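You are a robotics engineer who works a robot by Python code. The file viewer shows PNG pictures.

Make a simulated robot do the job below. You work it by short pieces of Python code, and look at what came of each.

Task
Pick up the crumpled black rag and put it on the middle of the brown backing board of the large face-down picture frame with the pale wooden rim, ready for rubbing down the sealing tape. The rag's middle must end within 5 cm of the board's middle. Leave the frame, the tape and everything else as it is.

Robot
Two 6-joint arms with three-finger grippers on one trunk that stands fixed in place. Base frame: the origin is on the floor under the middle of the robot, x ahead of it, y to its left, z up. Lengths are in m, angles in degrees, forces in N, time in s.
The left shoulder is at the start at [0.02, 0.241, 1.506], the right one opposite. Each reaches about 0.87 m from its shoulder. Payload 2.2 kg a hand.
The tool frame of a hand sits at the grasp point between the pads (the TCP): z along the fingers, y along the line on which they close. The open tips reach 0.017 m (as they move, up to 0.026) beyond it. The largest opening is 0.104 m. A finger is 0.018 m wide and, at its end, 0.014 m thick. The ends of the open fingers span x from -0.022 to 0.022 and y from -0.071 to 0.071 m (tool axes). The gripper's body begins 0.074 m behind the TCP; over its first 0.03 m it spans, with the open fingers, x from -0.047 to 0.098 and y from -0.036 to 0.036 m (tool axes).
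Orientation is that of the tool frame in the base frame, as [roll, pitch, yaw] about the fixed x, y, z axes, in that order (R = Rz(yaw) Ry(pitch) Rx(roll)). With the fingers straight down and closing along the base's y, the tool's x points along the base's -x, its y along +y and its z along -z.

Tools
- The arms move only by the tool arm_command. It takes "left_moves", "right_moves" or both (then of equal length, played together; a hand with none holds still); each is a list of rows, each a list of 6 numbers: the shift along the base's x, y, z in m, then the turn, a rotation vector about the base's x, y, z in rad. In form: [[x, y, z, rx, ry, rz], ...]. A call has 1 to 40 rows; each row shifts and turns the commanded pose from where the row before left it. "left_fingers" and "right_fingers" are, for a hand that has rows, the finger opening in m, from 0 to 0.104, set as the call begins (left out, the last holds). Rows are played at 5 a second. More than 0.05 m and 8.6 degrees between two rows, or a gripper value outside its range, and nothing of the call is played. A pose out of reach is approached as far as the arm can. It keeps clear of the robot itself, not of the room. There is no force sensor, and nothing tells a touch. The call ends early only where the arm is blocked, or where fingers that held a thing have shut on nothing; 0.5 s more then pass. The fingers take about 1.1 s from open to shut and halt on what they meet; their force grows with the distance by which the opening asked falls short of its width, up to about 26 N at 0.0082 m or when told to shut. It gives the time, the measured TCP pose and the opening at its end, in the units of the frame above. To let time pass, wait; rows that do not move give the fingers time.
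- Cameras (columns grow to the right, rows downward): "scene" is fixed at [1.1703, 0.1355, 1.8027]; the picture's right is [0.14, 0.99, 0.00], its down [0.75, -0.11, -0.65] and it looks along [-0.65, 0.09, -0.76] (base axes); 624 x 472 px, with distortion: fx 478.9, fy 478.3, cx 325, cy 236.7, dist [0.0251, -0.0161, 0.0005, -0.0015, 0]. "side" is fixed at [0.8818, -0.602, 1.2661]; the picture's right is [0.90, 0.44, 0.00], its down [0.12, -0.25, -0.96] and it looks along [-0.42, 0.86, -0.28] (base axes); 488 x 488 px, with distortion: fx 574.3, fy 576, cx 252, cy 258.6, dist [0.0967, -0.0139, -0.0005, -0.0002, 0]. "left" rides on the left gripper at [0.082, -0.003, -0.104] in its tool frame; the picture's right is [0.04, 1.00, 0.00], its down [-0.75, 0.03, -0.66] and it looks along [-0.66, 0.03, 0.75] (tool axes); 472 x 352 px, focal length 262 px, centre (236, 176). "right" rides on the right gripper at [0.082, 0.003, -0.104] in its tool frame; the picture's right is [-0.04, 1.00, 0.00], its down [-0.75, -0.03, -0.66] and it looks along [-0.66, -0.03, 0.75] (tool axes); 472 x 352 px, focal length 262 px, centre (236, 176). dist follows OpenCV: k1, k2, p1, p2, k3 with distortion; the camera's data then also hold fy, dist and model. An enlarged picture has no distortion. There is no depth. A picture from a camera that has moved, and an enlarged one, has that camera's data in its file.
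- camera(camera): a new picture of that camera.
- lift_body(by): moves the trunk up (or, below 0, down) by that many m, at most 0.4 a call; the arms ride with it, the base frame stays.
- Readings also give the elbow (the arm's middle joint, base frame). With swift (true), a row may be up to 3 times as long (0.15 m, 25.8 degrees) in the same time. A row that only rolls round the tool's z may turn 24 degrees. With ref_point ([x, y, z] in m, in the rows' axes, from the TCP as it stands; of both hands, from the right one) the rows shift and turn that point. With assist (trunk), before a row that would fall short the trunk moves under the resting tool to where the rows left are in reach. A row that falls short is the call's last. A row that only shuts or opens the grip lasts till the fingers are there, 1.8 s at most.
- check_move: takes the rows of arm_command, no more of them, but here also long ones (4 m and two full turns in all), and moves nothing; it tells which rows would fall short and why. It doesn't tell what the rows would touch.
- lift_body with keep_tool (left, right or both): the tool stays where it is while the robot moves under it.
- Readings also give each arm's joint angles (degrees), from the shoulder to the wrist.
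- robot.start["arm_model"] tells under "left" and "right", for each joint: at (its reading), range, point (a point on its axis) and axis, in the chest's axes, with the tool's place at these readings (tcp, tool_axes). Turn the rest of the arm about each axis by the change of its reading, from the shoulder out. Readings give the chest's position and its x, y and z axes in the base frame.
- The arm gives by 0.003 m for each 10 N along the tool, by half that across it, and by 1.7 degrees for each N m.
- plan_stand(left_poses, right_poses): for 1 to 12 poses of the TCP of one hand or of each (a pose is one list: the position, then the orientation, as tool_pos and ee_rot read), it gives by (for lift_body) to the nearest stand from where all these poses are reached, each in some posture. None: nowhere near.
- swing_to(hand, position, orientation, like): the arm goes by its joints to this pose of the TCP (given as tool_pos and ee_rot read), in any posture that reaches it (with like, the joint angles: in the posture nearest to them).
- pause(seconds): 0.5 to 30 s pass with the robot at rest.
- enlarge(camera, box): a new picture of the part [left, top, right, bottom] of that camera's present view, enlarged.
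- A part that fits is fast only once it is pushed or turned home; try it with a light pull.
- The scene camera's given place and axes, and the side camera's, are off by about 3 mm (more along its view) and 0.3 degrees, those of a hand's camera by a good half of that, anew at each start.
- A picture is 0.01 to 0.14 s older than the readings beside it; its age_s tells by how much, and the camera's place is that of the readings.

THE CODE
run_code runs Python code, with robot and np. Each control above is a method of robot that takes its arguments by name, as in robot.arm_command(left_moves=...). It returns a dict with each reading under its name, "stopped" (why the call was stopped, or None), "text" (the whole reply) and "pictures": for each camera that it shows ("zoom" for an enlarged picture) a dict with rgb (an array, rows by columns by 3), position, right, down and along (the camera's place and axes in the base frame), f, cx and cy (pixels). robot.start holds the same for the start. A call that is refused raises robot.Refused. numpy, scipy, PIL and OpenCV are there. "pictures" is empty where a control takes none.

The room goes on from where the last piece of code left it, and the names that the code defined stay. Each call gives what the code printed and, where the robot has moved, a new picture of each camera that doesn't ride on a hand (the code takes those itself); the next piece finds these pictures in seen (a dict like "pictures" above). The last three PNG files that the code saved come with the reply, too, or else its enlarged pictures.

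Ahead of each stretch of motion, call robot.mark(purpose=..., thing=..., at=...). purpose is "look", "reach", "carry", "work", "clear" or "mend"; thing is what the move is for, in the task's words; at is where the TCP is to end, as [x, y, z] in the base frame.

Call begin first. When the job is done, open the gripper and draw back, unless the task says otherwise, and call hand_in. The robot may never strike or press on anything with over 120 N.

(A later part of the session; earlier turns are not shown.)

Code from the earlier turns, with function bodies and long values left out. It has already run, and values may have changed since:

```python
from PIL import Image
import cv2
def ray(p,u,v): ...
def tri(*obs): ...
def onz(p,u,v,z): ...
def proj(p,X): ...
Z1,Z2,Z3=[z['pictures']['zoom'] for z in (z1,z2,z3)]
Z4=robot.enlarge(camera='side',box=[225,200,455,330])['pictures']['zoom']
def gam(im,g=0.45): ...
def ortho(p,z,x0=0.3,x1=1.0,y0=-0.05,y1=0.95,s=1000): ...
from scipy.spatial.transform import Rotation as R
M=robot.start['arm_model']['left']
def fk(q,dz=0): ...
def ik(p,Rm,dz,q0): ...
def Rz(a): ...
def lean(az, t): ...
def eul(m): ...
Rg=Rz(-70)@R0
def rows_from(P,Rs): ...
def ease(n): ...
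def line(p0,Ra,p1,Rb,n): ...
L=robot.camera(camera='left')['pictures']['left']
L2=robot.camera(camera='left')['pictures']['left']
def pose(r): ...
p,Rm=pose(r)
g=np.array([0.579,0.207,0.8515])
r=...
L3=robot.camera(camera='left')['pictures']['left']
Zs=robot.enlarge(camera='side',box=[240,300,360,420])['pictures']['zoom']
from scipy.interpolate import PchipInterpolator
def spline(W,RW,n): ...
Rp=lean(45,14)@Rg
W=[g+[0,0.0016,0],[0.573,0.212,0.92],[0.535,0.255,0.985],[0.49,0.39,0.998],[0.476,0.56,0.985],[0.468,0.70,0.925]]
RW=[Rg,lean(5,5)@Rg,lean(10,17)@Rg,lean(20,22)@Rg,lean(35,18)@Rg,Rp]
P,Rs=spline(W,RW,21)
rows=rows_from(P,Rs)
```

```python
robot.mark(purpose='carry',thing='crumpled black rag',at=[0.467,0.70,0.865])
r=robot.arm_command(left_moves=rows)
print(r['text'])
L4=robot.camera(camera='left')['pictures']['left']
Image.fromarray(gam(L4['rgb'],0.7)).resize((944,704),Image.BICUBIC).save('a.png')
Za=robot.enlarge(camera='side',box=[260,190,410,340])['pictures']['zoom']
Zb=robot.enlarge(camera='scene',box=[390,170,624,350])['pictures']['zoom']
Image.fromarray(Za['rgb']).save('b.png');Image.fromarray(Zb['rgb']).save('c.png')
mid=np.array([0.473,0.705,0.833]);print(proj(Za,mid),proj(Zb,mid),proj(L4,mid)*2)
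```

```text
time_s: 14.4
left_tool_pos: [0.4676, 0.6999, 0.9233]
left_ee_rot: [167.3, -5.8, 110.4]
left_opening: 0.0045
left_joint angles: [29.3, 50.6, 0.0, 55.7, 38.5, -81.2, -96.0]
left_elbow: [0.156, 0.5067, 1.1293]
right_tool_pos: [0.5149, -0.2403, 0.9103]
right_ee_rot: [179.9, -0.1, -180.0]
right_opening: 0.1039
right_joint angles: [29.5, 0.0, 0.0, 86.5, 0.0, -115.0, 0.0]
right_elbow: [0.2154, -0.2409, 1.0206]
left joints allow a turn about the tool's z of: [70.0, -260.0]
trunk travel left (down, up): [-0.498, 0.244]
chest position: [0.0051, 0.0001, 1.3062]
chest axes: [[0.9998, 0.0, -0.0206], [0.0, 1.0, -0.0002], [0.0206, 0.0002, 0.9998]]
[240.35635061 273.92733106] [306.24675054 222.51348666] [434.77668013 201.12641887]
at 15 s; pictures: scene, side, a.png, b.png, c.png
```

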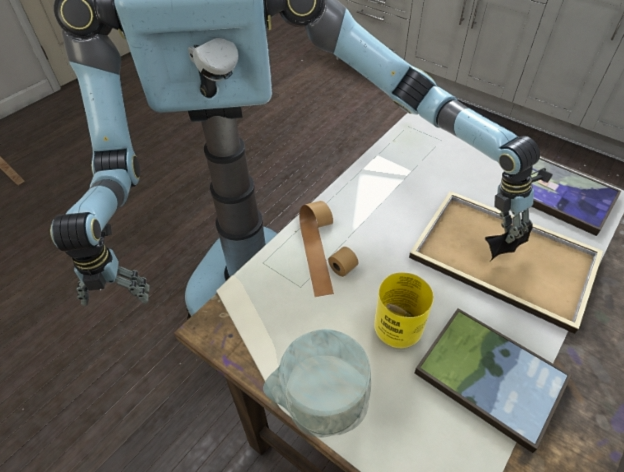

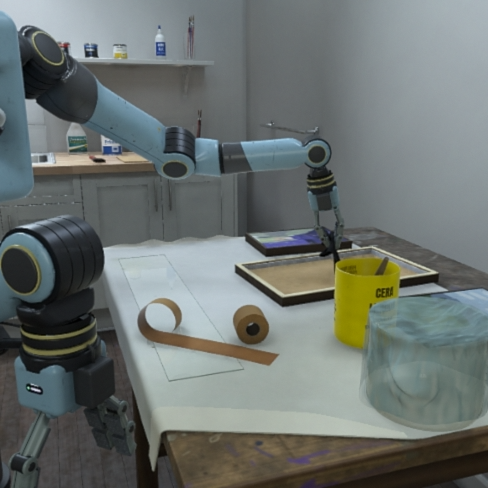

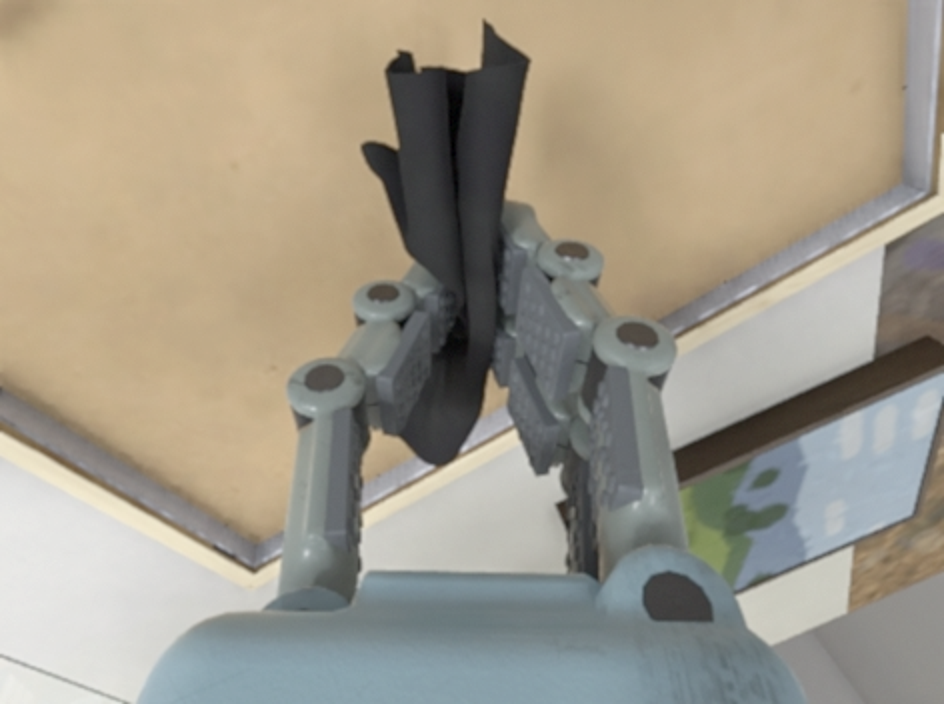

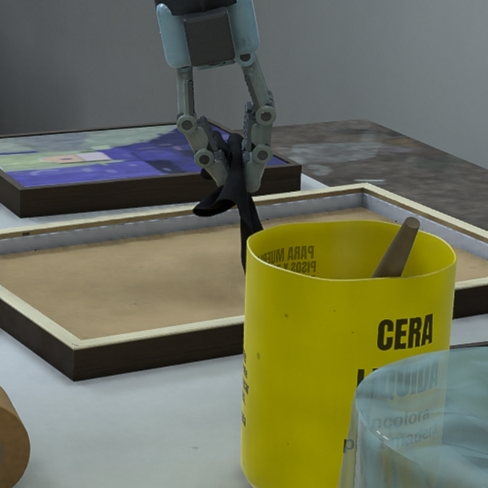

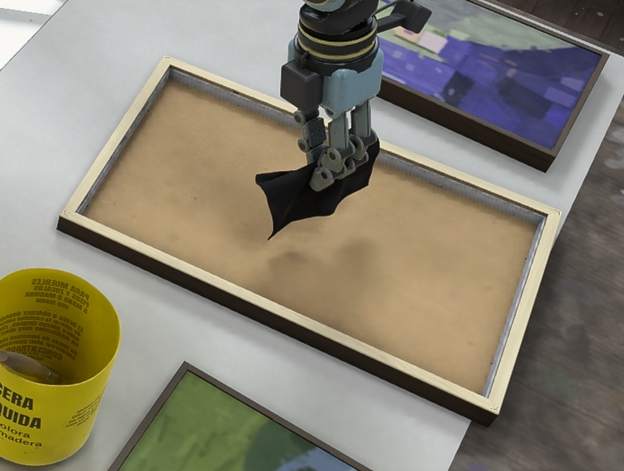

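```python
p,_=pose(r)
pl=np.array([0.462,0.699,0.869])
robot.mark(purpose='carry',thing='crumpled black rag',at=list(map(float,pl)))
r=robot.arm_command(left_moves=line(p,Rp,pl,Rp,5))
print(r['text'])
L5=robot.camera(camera='left')['pictures']['left']
Image.fromarray(gam(L5['rgb'],0.7)).resize((944,704),Image.BICUBIC).save('a.png')
Za=robot.enlarge(camera='side',box=[260,190,410,340])['pictures']['zoom']
Zb=robot.enlarge(camera='scene',box=[390,170,624,350])['pictures']['zoom']
Image.fromarray(Za['rgb']).save('b.png');Image.fromarray(Zb['rgb']).save('c.png')
print(proj(Za,mid),proj(Zb,mid),proj(L5,mid)*2)
```

```text
time_s: 16.3
left_tool_pos: [0.4614, 0.6995, 0.8691]
left_ee_rot: [167.4, -5.8, 110.4]
left_opening: 0.0045
left_joint angles: [28.4, 47.4, 0.0, 49.3, 36.8, -74.1, -98.3]
left_elbow: [0.1594, 0.4925, 1.1125]
right_tool_pos: [0.515, -0.2403, 0.9103]
right_ee_rot: [179.9, -0.1, -180.0]
right_opening: 0.1039
right_joint angles: [29.5, 0.0, 0.0, 86.5, 0.0, -115.0, 0.0]
right_elbow: [0.2154, -0.2409, 1.0206]
left joints allow a turn about the tool's z of: [70.0, -270.0]
trunk travel left (down, up): [-0.498, 0.244]
chest position: [0.0052, 0.0, 1.3062]
chest axes: [[0.9998, 0.0, -0.0206], [0.0, 1.0, -0.0002], [0.0206, 0.0002, 0.9998]]
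[240.35635061 273.92733106] [306.24675054 222.51348666] [485.15243505 258.09831824]
at 16 s; pictures: scene, side, a.png, b.png, c.png
```

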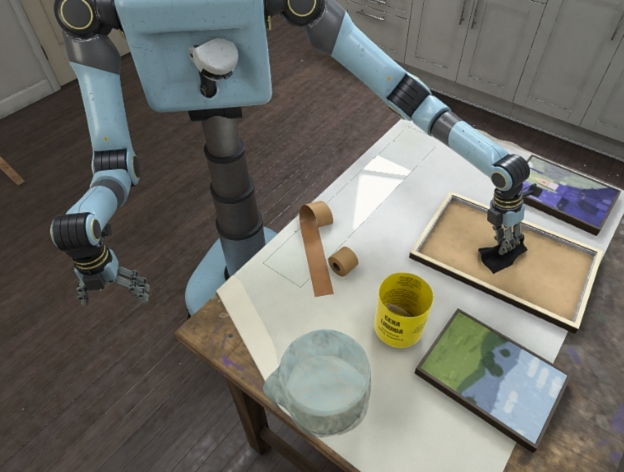

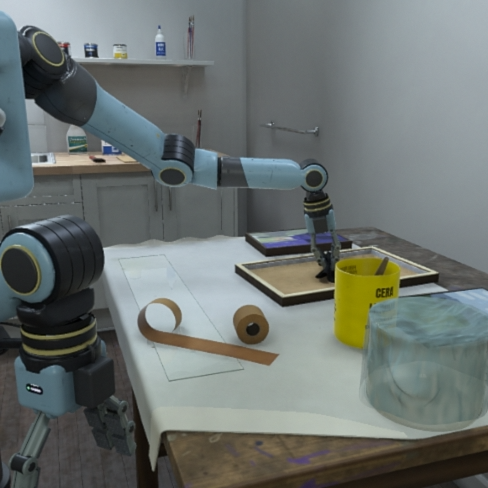

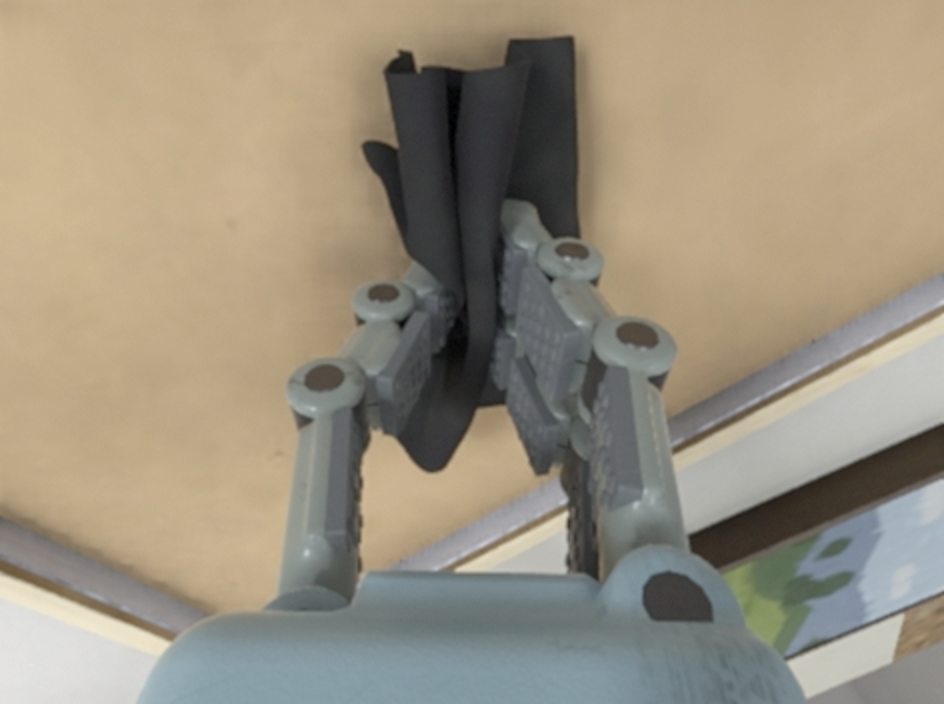

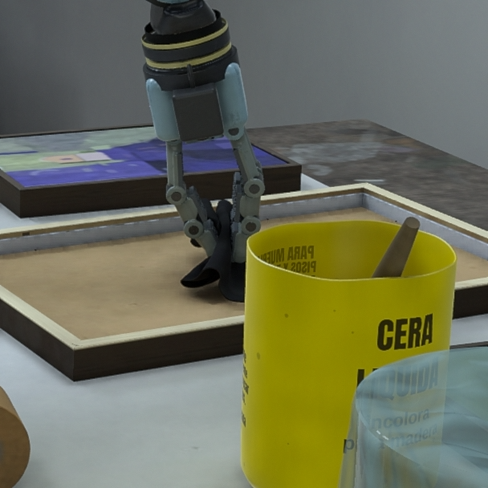

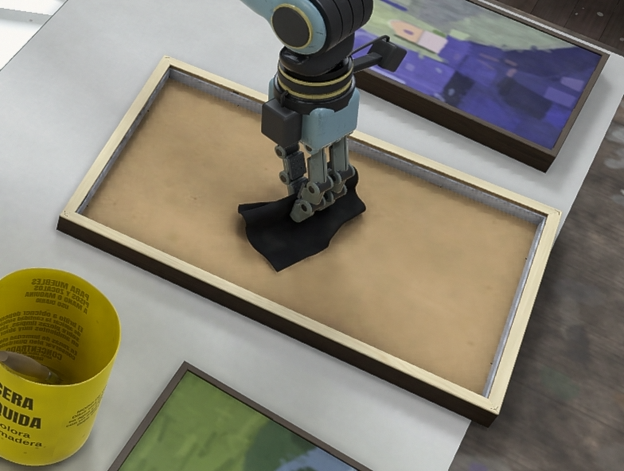

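```python
up=pl-Rp[:,2]*0.16
robot.mark(purpose='clear',thing='crumpled black rag',at=list(map(float,up)))
r=robot.arm_command(left_moves=[[0]*6],left_fingers=0.055)
print(r['stopped'],r['left_opening'])
r=robot.arm_command(left_moves=line(pl,Rp,up,Rp,7),left_fingers=0.104)
print(r['text'])
L6=robot.camera(camera='left')['pictures']['left']
Image.fromarray(gam(L6['rgb'],0.7)).resize((944,704),Image.BICUBIC).save('a.png')
Za=robot.enlarge(camera='side',box=[260,190,410,340])['pictures']['zoom']
Zb=robot.enlarge(camera='scene',box=[390,170,624,350])['pictures']['zoom']
Image.fromarray(Za['rgb']).save('b.png');Image.fromarray(Zb['rgb']).save('c.png')
m=(Zb['rgb'].max(2)<55).astype(np.uint8)
n,lab,st,ce=cv2.connectedComponentsWithStats(m);k=lab[222,306]
c=onz(Zb,*ce[k],0.842);print(k,st[k],c,np.linalg.norm(c[:2]-mid[:2]))
```

```text
None 0.0548
time_s: 19.2
left_tool_pos: [0.4348, 0.6701, 1.0241]
left_ee_rot: [167.5, -6.0, 110.7]
left_opening: 0.1032
left_joint angles: [17.5, 65.7, 0.0, 79.5, 55.2, -90.4, -80.7]
left_elbow: [0.0935, 0.5589, 1.1759]
right_tool_pos: [0.515, -0.2402, 0.9103]
right_ee_rot: [179.9, -0.1, -180.0]
right_opening: 0.1039
right_joint angles: [29.5, 0.0, 0.0, 86.5, 0.0, -115.0, 0.0]
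right_elbow: [0.2154, -0.2409, 1.0206]
left joints allow a turn about the tool's z of: [90.0, -250.0]
trunk travel left (down, up): [-0.498, 0.244]
chest position: [0.0052, 0.0001, 1.3062]
chest axes: [[0.9998, 0.0, -0.0207], [0.0, 1.0, -0.0002], [0.0207, 0.0002, 0.9998]]
55 [ 232  166  137  111 8347] [0.4751 0.6979 0.842 ] 0.007404052944165116
at 19 s; pictures: scene, side, a.png, b.png, c.png
```

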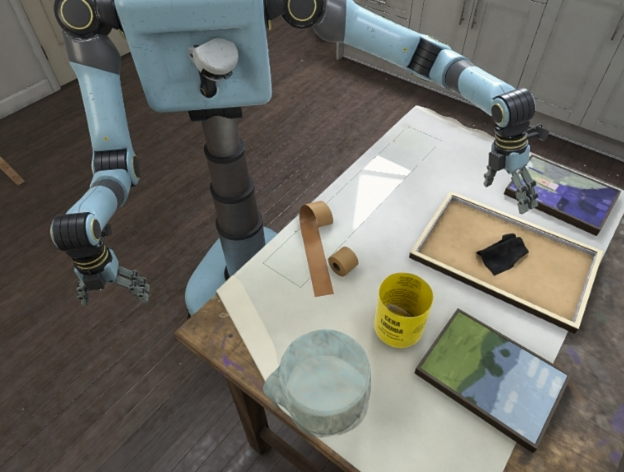

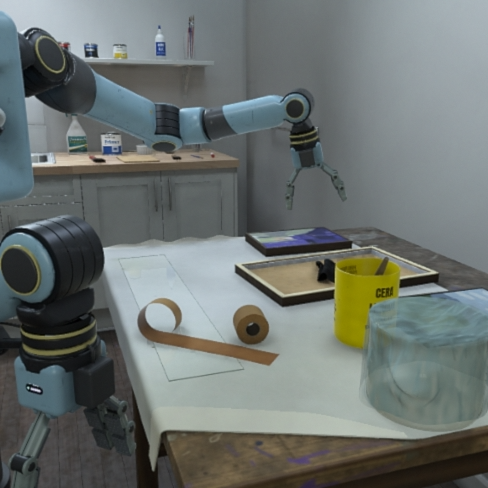

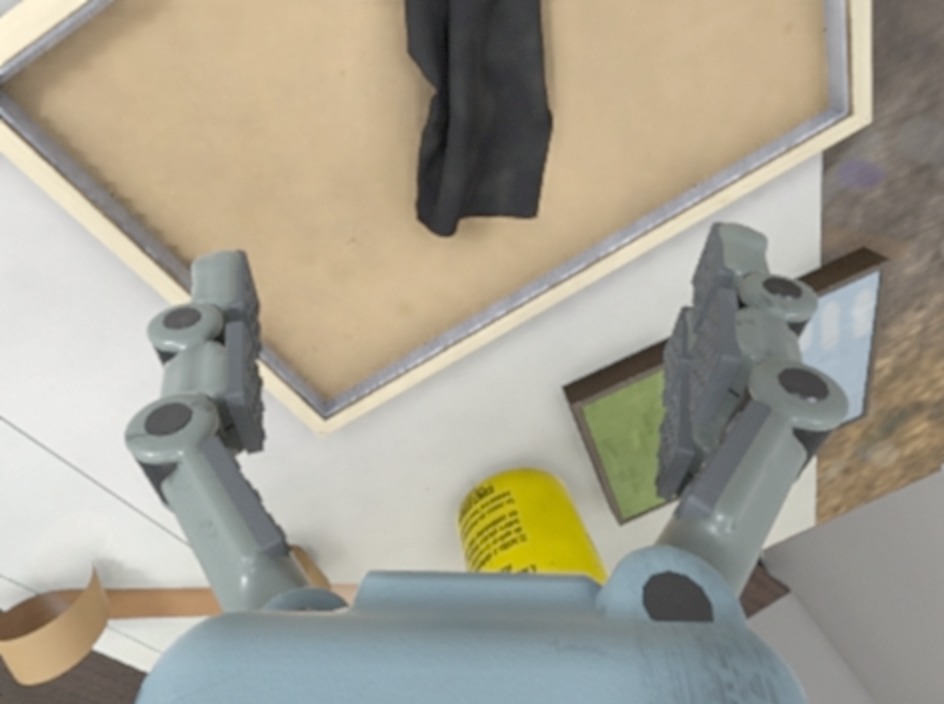

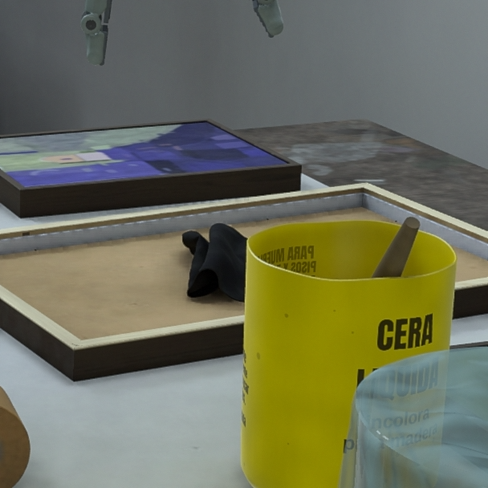

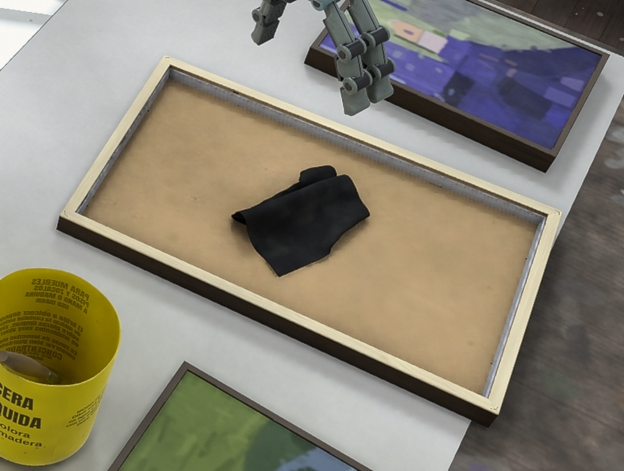

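Request:
hand_in()

```text
Handed in.
```

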